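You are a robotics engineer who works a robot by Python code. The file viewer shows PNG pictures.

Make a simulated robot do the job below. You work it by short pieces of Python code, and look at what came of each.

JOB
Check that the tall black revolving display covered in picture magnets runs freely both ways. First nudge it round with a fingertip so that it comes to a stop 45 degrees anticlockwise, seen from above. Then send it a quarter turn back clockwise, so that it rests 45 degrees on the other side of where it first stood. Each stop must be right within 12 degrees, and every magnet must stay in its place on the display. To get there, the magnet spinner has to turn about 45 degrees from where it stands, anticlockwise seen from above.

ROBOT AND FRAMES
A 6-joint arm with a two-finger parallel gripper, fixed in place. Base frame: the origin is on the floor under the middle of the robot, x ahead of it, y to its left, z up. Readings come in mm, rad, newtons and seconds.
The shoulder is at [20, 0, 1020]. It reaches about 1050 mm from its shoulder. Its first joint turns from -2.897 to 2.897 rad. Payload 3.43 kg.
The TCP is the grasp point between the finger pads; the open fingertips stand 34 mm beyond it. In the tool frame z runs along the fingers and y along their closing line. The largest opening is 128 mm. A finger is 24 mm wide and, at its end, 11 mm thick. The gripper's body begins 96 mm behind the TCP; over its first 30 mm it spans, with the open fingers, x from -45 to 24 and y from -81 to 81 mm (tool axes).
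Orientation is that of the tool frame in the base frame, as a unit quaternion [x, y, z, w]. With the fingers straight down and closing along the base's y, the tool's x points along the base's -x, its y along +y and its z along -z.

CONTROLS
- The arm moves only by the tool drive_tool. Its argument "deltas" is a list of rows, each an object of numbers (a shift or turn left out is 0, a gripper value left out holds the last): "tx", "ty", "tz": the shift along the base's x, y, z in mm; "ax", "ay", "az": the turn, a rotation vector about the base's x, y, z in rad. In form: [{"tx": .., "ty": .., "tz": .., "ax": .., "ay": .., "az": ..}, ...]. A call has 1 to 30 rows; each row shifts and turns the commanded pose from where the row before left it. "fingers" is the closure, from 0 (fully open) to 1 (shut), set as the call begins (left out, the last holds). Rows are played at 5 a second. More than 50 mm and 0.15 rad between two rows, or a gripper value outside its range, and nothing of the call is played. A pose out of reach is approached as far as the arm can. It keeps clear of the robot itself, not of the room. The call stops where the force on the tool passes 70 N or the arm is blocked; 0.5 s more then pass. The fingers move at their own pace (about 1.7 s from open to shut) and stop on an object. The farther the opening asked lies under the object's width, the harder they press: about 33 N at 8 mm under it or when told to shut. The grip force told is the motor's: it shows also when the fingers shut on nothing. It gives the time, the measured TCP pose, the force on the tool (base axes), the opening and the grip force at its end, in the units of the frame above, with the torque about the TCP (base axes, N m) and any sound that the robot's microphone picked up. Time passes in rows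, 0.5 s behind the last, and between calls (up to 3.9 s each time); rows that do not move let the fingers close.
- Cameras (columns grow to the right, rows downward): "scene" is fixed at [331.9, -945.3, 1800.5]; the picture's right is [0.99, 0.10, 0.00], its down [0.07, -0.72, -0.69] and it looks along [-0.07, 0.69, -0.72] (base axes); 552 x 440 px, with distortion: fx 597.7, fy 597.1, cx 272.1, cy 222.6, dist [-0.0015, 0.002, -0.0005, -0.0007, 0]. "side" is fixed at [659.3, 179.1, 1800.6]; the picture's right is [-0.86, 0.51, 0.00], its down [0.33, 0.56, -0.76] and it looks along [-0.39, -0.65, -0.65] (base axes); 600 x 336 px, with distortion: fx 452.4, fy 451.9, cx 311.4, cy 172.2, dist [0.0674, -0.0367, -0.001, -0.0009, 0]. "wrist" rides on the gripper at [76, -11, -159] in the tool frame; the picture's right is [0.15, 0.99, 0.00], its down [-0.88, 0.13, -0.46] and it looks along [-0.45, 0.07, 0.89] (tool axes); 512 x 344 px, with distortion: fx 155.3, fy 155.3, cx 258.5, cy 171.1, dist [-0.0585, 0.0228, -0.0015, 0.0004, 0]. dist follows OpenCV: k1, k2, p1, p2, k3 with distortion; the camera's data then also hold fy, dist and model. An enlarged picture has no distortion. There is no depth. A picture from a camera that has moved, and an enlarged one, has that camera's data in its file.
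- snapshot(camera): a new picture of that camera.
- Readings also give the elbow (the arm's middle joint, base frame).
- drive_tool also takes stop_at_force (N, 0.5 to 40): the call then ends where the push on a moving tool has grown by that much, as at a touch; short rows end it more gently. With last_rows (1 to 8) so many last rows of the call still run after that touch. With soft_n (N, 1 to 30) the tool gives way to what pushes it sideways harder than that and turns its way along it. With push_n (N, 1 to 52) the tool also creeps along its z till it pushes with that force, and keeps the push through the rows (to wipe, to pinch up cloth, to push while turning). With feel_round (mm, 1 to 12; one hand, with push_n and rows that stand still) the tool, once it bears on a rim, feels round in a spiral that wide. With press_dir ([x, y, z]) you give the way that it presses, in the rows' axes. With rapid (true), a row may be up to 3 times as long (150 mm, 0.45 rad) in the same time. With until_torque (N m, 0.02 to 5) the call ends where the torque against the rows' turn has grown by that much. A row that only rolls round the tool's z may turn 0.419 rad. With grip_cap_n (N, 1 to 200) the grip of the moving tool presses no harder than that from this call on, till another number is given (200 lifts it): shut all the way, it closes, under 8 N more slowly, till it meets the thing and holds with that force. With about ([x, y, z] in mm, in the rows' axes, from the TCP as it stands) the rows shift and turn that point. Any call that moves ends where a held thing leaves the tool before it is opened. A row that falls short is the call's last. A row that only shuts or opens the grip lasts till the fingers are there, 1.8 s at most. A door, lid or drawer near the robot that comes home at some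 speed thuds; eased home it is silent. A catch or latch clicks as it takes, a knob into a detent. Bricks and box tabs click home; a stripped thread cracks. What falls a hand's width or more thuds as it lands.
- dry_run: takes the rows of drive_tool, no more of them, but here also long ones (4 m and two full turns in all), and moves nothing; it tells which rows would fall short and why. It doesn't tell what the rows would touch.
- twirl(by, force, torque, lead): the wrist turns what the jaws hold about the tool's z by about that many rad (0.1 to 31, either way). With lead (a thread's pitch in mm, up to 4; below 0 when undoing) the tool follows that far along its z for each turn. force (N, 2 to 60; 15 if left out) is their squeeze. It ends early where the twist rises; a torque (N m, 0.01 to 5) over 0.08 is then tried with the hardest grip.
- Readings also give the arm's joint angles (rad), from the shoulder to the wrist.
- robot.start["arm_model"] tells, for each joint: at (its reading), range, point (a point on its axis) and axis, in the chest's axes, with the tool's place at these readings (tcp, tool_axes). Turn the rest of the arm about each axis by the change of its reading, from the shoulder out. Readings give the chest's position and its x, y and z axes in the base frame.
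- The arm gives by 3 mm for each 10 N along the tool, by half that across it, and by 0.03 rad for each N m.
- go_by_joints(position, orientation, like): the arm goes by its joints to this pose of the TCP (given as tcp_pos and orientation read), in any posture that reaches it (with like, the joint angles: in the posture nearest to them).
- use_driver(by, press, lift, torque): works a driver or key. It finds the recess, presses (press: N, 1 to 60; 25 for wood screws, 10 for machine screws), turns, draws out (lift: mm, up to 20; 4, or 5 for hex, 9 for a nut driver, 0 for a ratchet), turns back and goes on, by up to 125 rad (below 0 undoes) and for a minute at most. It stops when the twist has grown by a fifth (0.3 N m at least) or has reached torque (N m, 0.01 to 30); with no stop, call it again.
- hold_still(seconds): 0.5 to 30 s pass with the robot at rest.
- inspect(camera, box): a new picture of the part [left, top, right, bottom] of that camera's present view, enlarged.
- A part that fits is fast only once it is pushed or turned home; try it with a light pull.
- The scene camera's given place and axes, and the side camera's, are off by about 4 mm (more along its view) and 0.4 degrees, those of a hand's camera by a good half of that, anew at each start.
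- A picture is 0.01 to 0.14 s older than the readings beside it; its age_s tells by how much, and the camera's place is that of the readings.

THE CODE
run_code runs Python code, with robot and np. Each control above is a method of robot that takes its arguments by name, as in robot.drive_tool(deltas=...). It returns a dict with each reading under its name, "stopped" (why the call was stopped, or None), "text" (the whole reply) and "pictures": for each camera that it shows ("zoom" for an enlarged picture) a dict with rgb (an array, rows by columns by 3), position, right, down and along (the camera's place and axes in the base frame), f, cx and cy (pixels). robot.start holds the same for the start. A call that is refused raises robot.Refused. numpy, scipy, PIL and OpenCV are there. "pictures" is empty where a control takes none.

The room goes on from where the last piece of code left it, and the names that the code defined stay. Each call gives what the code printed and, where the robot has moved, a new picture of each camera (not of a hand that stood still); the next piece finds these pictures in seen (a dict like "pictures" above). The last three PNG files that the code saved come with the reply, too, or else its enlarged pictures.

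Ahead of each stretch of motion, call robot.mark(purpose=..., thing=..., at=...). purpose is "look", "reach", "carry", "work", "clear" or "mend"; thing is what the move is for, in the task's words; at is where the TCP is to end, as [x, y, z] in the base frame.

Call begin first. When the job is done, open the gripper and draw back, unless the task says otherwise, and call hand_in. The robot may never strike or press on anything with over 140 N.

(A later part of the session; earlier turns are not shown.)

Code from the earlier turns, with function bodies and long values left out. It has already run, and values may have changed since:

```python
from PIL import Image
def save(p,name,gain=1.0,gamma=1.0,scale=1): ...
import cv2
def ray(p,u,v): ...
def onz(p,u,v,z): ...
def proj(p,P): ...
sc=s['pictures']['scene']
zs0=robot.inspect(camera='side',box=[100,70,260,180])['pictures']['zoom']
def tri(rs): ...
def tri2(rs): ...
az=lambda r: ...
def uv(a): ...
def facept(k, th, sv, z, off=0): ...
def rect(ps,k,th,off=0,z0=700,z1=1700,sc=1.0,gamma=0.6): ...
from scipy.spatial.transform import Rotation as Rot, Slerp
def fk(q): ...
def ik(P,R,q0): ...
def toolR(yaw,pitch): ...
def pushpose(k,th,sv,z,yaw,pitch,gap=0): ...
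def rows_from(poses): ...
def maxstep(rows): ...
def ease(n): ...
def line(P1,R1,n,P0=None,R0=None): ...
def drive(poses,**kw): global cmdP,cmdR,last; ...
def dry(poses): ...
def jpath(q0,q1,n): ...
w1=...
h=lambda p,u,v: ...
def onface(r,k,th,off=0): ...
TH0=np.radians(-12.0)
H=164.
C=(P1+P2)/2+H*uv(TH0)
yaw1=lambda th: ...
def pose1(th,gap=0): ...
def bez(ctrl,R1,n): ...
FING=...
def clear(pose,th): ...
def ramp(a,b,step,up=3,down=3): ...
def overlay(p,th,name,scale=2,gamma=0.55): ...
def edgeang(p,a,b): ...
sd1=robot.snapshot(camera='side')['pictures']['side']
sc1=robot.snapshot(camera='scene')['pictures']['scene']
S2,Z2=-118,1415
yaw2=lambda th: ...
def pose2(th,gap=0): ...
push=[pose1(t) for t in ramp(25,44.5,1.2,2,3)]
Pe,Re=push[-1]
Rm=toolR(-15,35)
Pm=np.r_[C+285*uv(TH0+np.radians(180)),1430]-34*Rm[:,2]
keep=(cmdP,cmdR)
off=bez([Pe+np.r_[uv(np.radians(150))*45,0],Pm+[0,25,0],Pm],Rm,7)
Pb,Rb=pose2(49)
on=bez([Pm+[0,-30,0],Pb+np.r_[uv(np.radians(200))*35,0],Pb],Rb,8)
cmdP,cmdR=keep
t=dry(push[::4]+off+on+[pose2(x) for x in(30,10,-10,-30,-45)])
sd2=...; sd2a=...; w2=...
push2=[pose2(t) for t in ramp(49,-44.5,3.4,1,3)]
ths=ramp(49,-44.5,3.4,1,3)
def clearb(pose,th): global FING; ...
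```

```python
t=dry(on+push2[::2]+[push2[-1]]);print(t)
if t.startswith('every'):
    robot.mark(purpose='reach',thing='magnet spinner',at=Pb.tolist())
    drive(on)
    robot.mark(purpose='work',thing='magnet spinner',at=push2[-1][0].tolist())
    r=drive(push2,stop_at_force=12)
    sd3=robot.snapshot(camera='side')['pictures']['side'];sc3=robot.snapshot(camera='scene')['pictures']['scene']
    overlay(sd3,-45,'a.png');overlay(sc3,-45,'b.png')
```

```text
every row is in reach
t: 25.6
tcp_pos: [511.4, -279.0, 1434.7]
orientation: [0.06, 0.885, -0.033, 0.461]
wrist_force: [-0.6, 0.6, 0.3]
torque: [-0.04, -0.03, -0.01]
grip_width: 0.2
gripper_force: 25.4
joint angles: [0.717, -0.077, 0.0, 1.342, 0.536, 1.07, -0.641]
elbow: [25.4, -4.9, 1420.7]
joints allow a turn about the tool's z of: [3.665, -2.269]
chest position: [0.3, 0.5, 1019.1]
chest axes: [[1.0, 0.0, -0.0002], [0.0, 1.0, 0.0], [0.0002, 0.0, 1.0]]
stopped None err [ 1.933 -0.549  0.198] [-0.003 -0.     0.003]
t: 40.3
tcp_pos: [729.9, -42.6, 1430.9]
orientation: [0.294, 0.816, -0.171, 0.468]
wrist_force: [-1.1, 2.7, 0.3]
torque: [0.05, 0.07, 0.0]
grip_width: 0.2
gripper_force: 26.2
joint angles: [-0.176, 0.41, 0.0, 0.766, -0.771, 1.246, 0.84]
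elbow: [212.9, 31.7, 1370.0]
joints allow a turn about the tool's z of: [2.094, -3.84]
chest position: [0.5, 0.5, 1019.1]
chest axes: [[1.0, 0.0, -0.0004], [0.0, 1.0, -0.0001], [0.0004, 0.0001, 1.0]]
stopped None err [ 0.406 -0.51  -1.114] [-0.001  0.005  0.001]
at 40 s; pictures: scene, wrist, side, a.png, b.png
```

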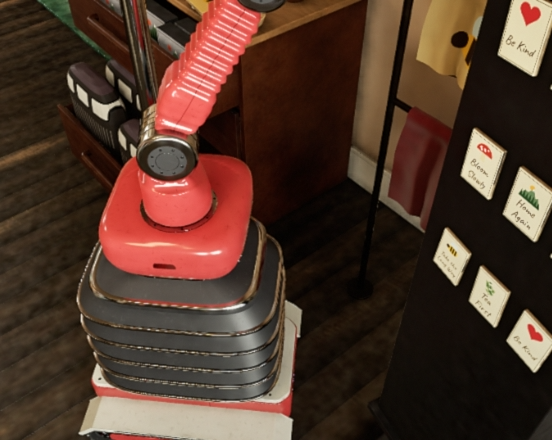

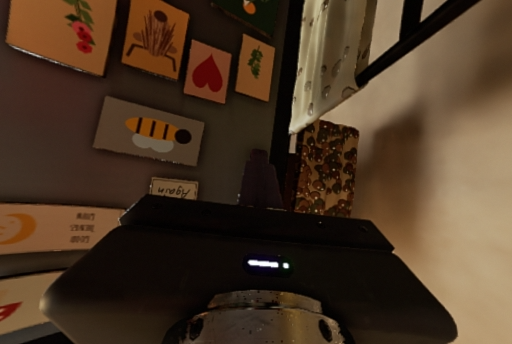

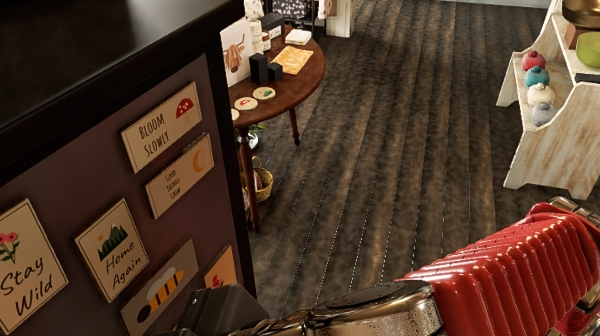

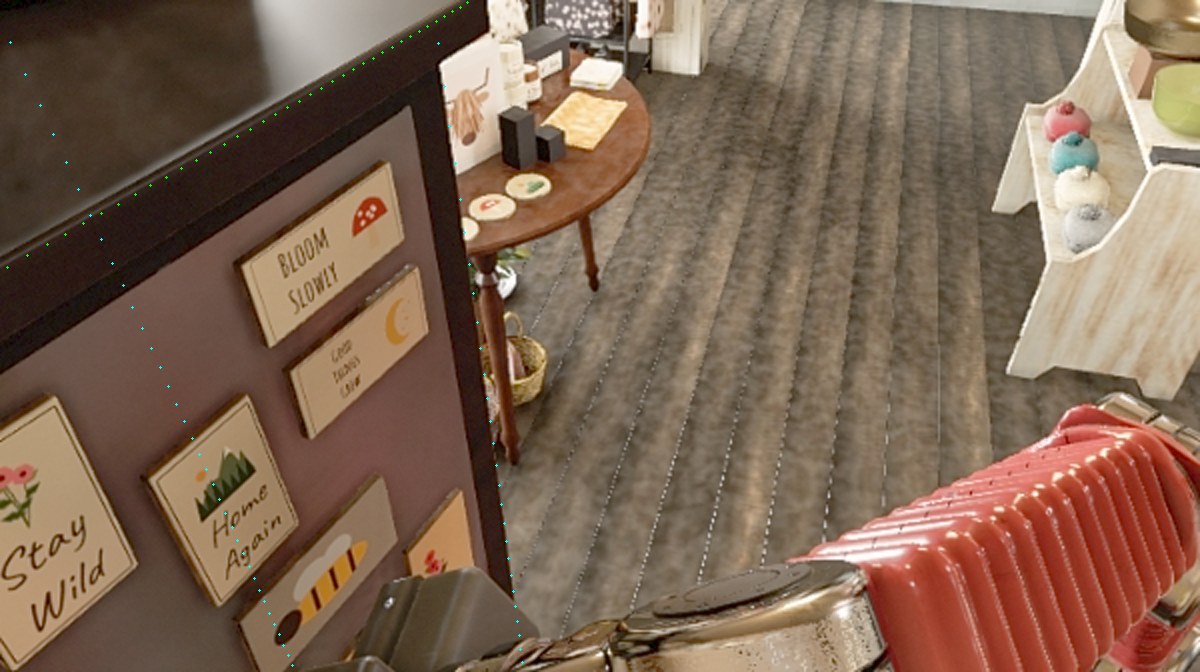

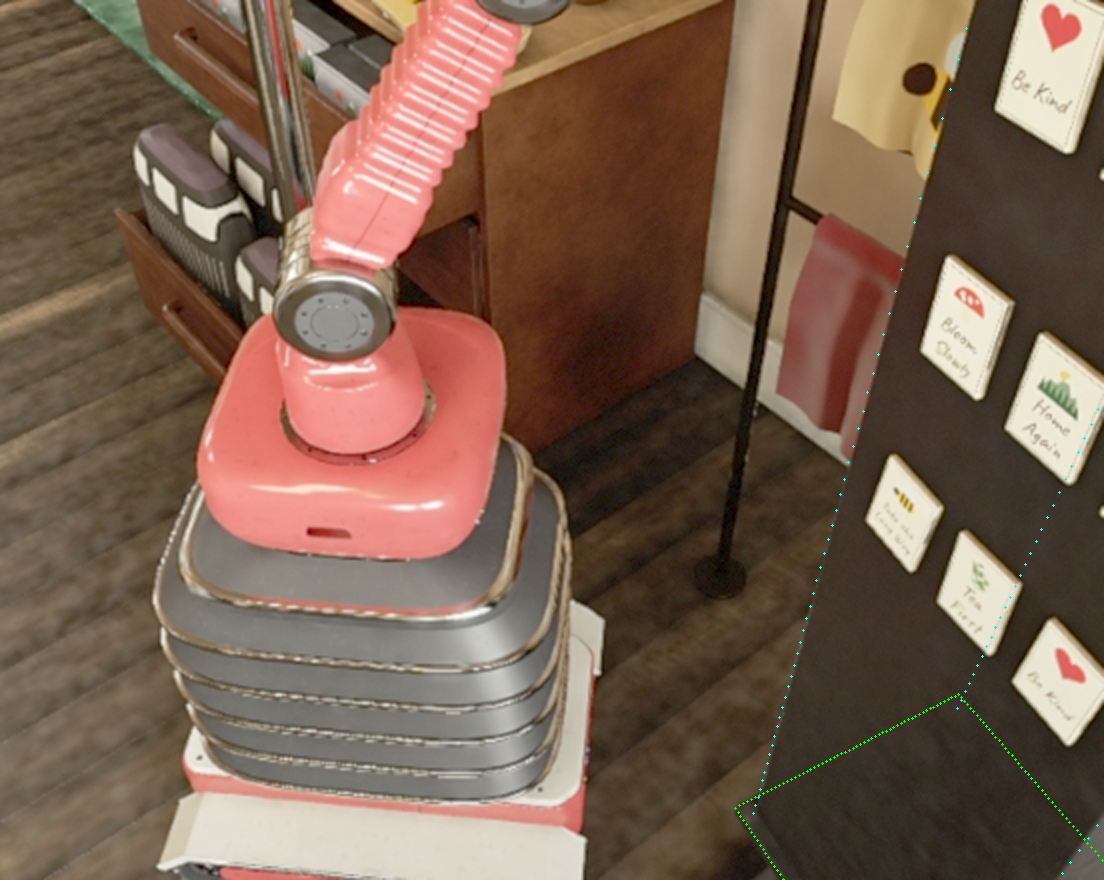

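```python
Pf=np.array([500.,85,1440]);Rf=toolR(-40,35)
sl=Slerp([0,1],Rot.from_matrix([cmdR,Rf]))
ps=[(cmdP+(Pf-cmdP)*u,sl(min(u,1)).as_matrix()) for u in ramp(0,1,0.125,2,3)]
t=dry(ps);print(t,maxstep(rows_from(ps)))
if t.startswith('every'):
    robot.mark(purpose='clear',thing='magnet spinner',at=Pf.tolist())
    drive(ps,fingers=0.0)
    sd4=robot.snapshot(camera='side')['pictures']['side'];sc4=robot.snapshot(camera='scene')['pictures']['scene'];w4=robot.snapshot(camera='wrist')['pictures']['wrist']
    overlay(sd4,-45,'a.png')
    m=np.radians(-45)
    Image.fromarray(np.hstack([rect([w1],2,0,6),rect([w4],2,m,6),rect([sc],3,0,6),rect([sc4],3,m,6)])).save('b.png')
    zf=robot.inspect(camera='side',box=[0,0,260,150])['pictures']['zoom'];save(zf,'c.png',gamma=0.5,scale=2)
```

```text
every row is in reach (np.float64(30.877203915046326), np.float64(0.010218008148902287))
t: 43.0
tcp_pos: [499.9, 84.4, 1439.5]
orientation: [0.301, 0.834, -0.156, 0.435]
wrist_force: [-0.1, 0.0, -0.3]
torque: [-0.01, -0.01, 0.01]
grip_width: 128.0
gripper_force: 0.0
joint angles: [-0.59, -0.052, 0.0, 1.299, -0.906, 1.532, 1.143]
elbow: [35.9, 10.8, 1418.9]
joints allow a turn about the tool's z of: [1.745, -4.014]
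chest position: [0.3, 0.5, 1019.1]
chest axes: [[1.0, 0.0, -0.0002], [0.0, 1.0, 0.0], [0.0002, 0.0, 1.0]]
stopped None err [-0.1 -0.6 -0.5] [ 0.001 -0.002  0.006]
at 43 s; pictures: scene, wrist, side, a.png, b.png, c.png
```

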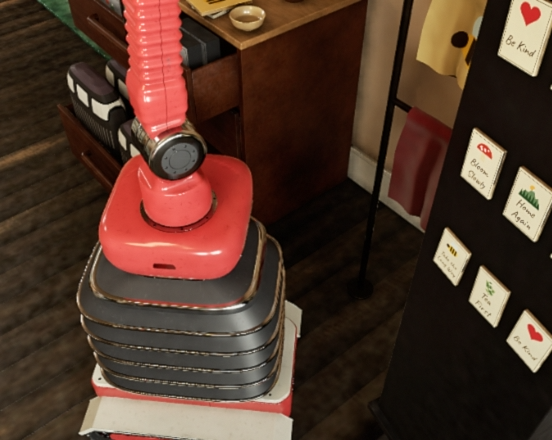

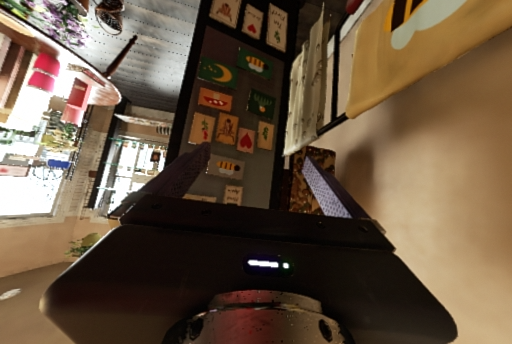

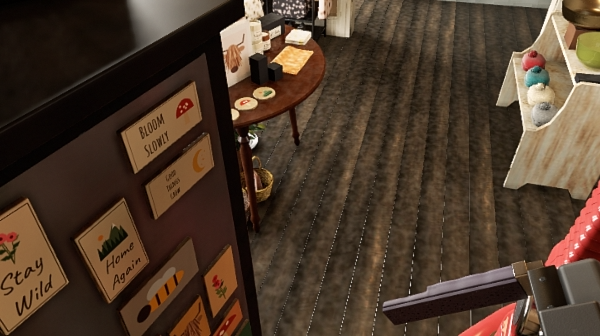

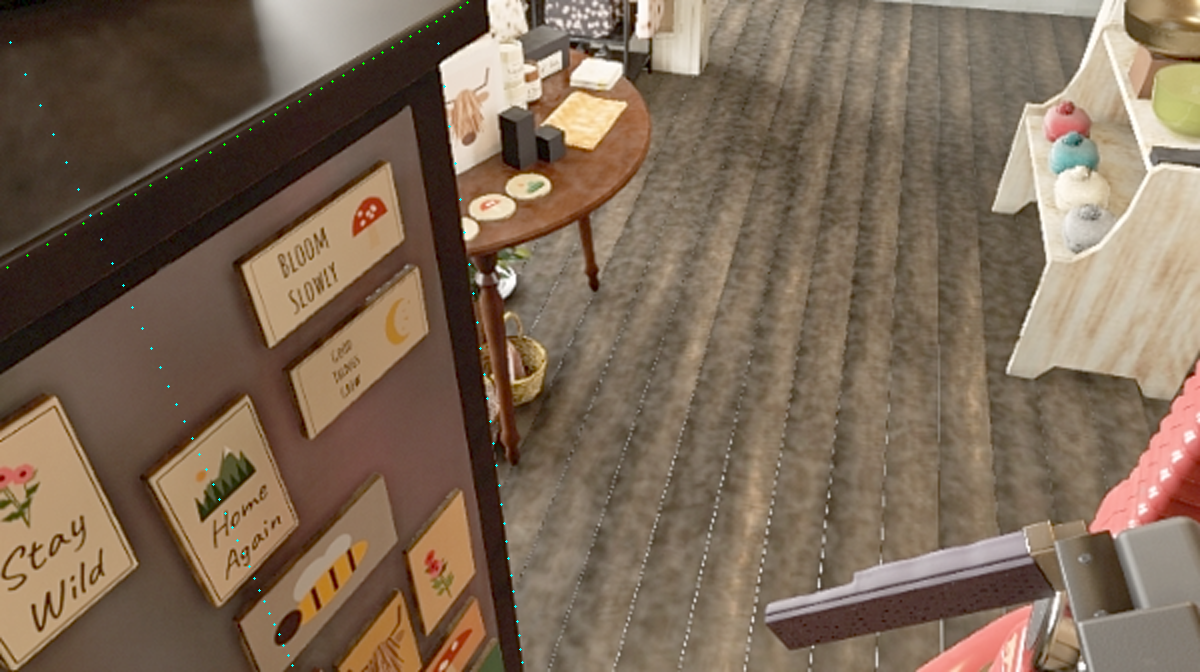

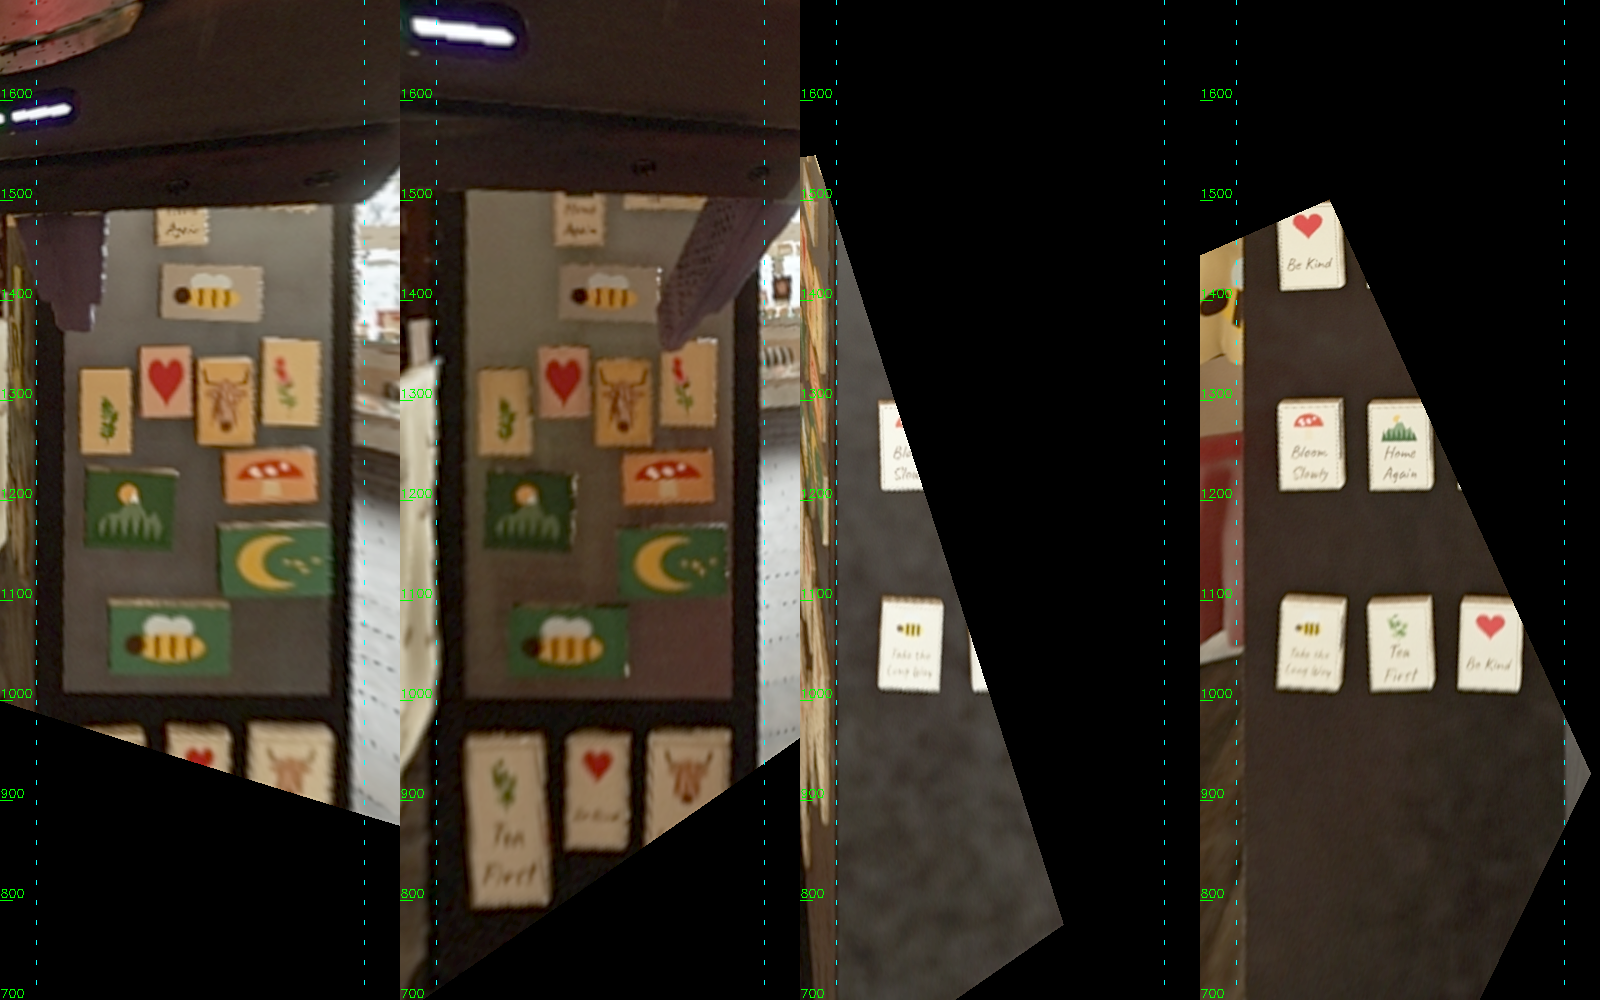

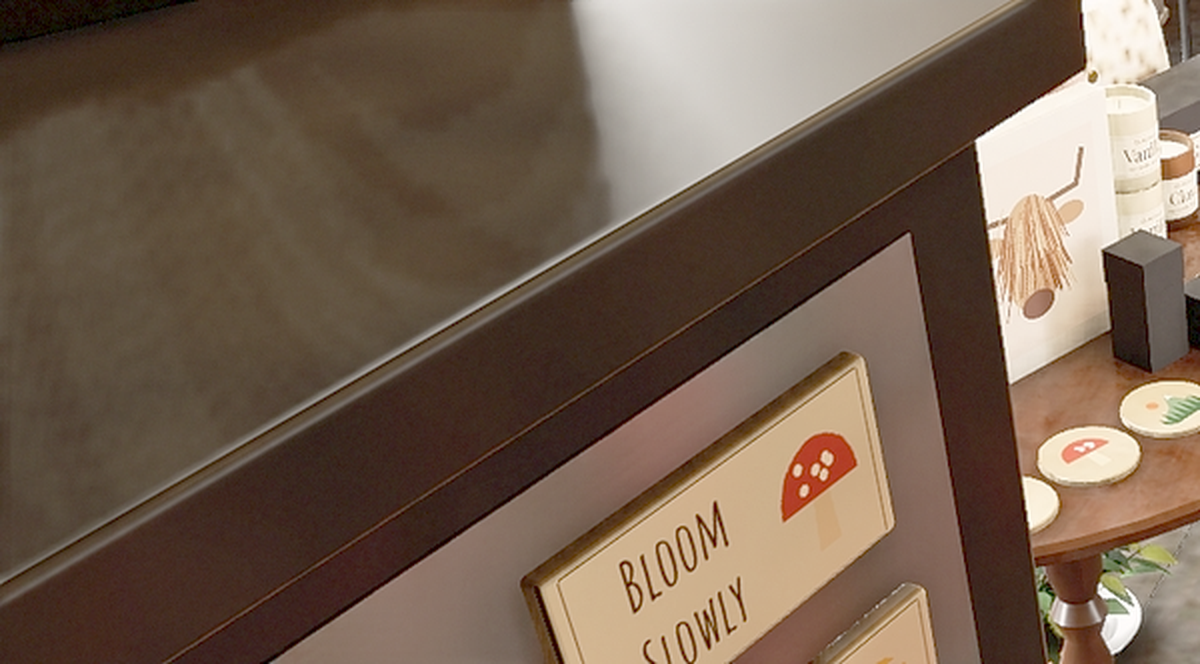

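```python
a0=edgeang(zs0,(240,229),(0,275));a1=edgeang(zf,(975/2,140/2),(165/2,662/2))
print(a0,a1,'final',a1-a0-90)
print('moved since lift-off',np.abs(sc4['rgb'][:,420:].astype(float)-sc3['rgb'][:,420:]).mean())
```

```text
-11.724664064630574 32.9521683712954 final -45.323167564074026
moved since lift-off 1.5034377869605142
at 43 s; pictures: none, as the robot has not moved
```

Request:
hand_in()

```text
Handed in.
```

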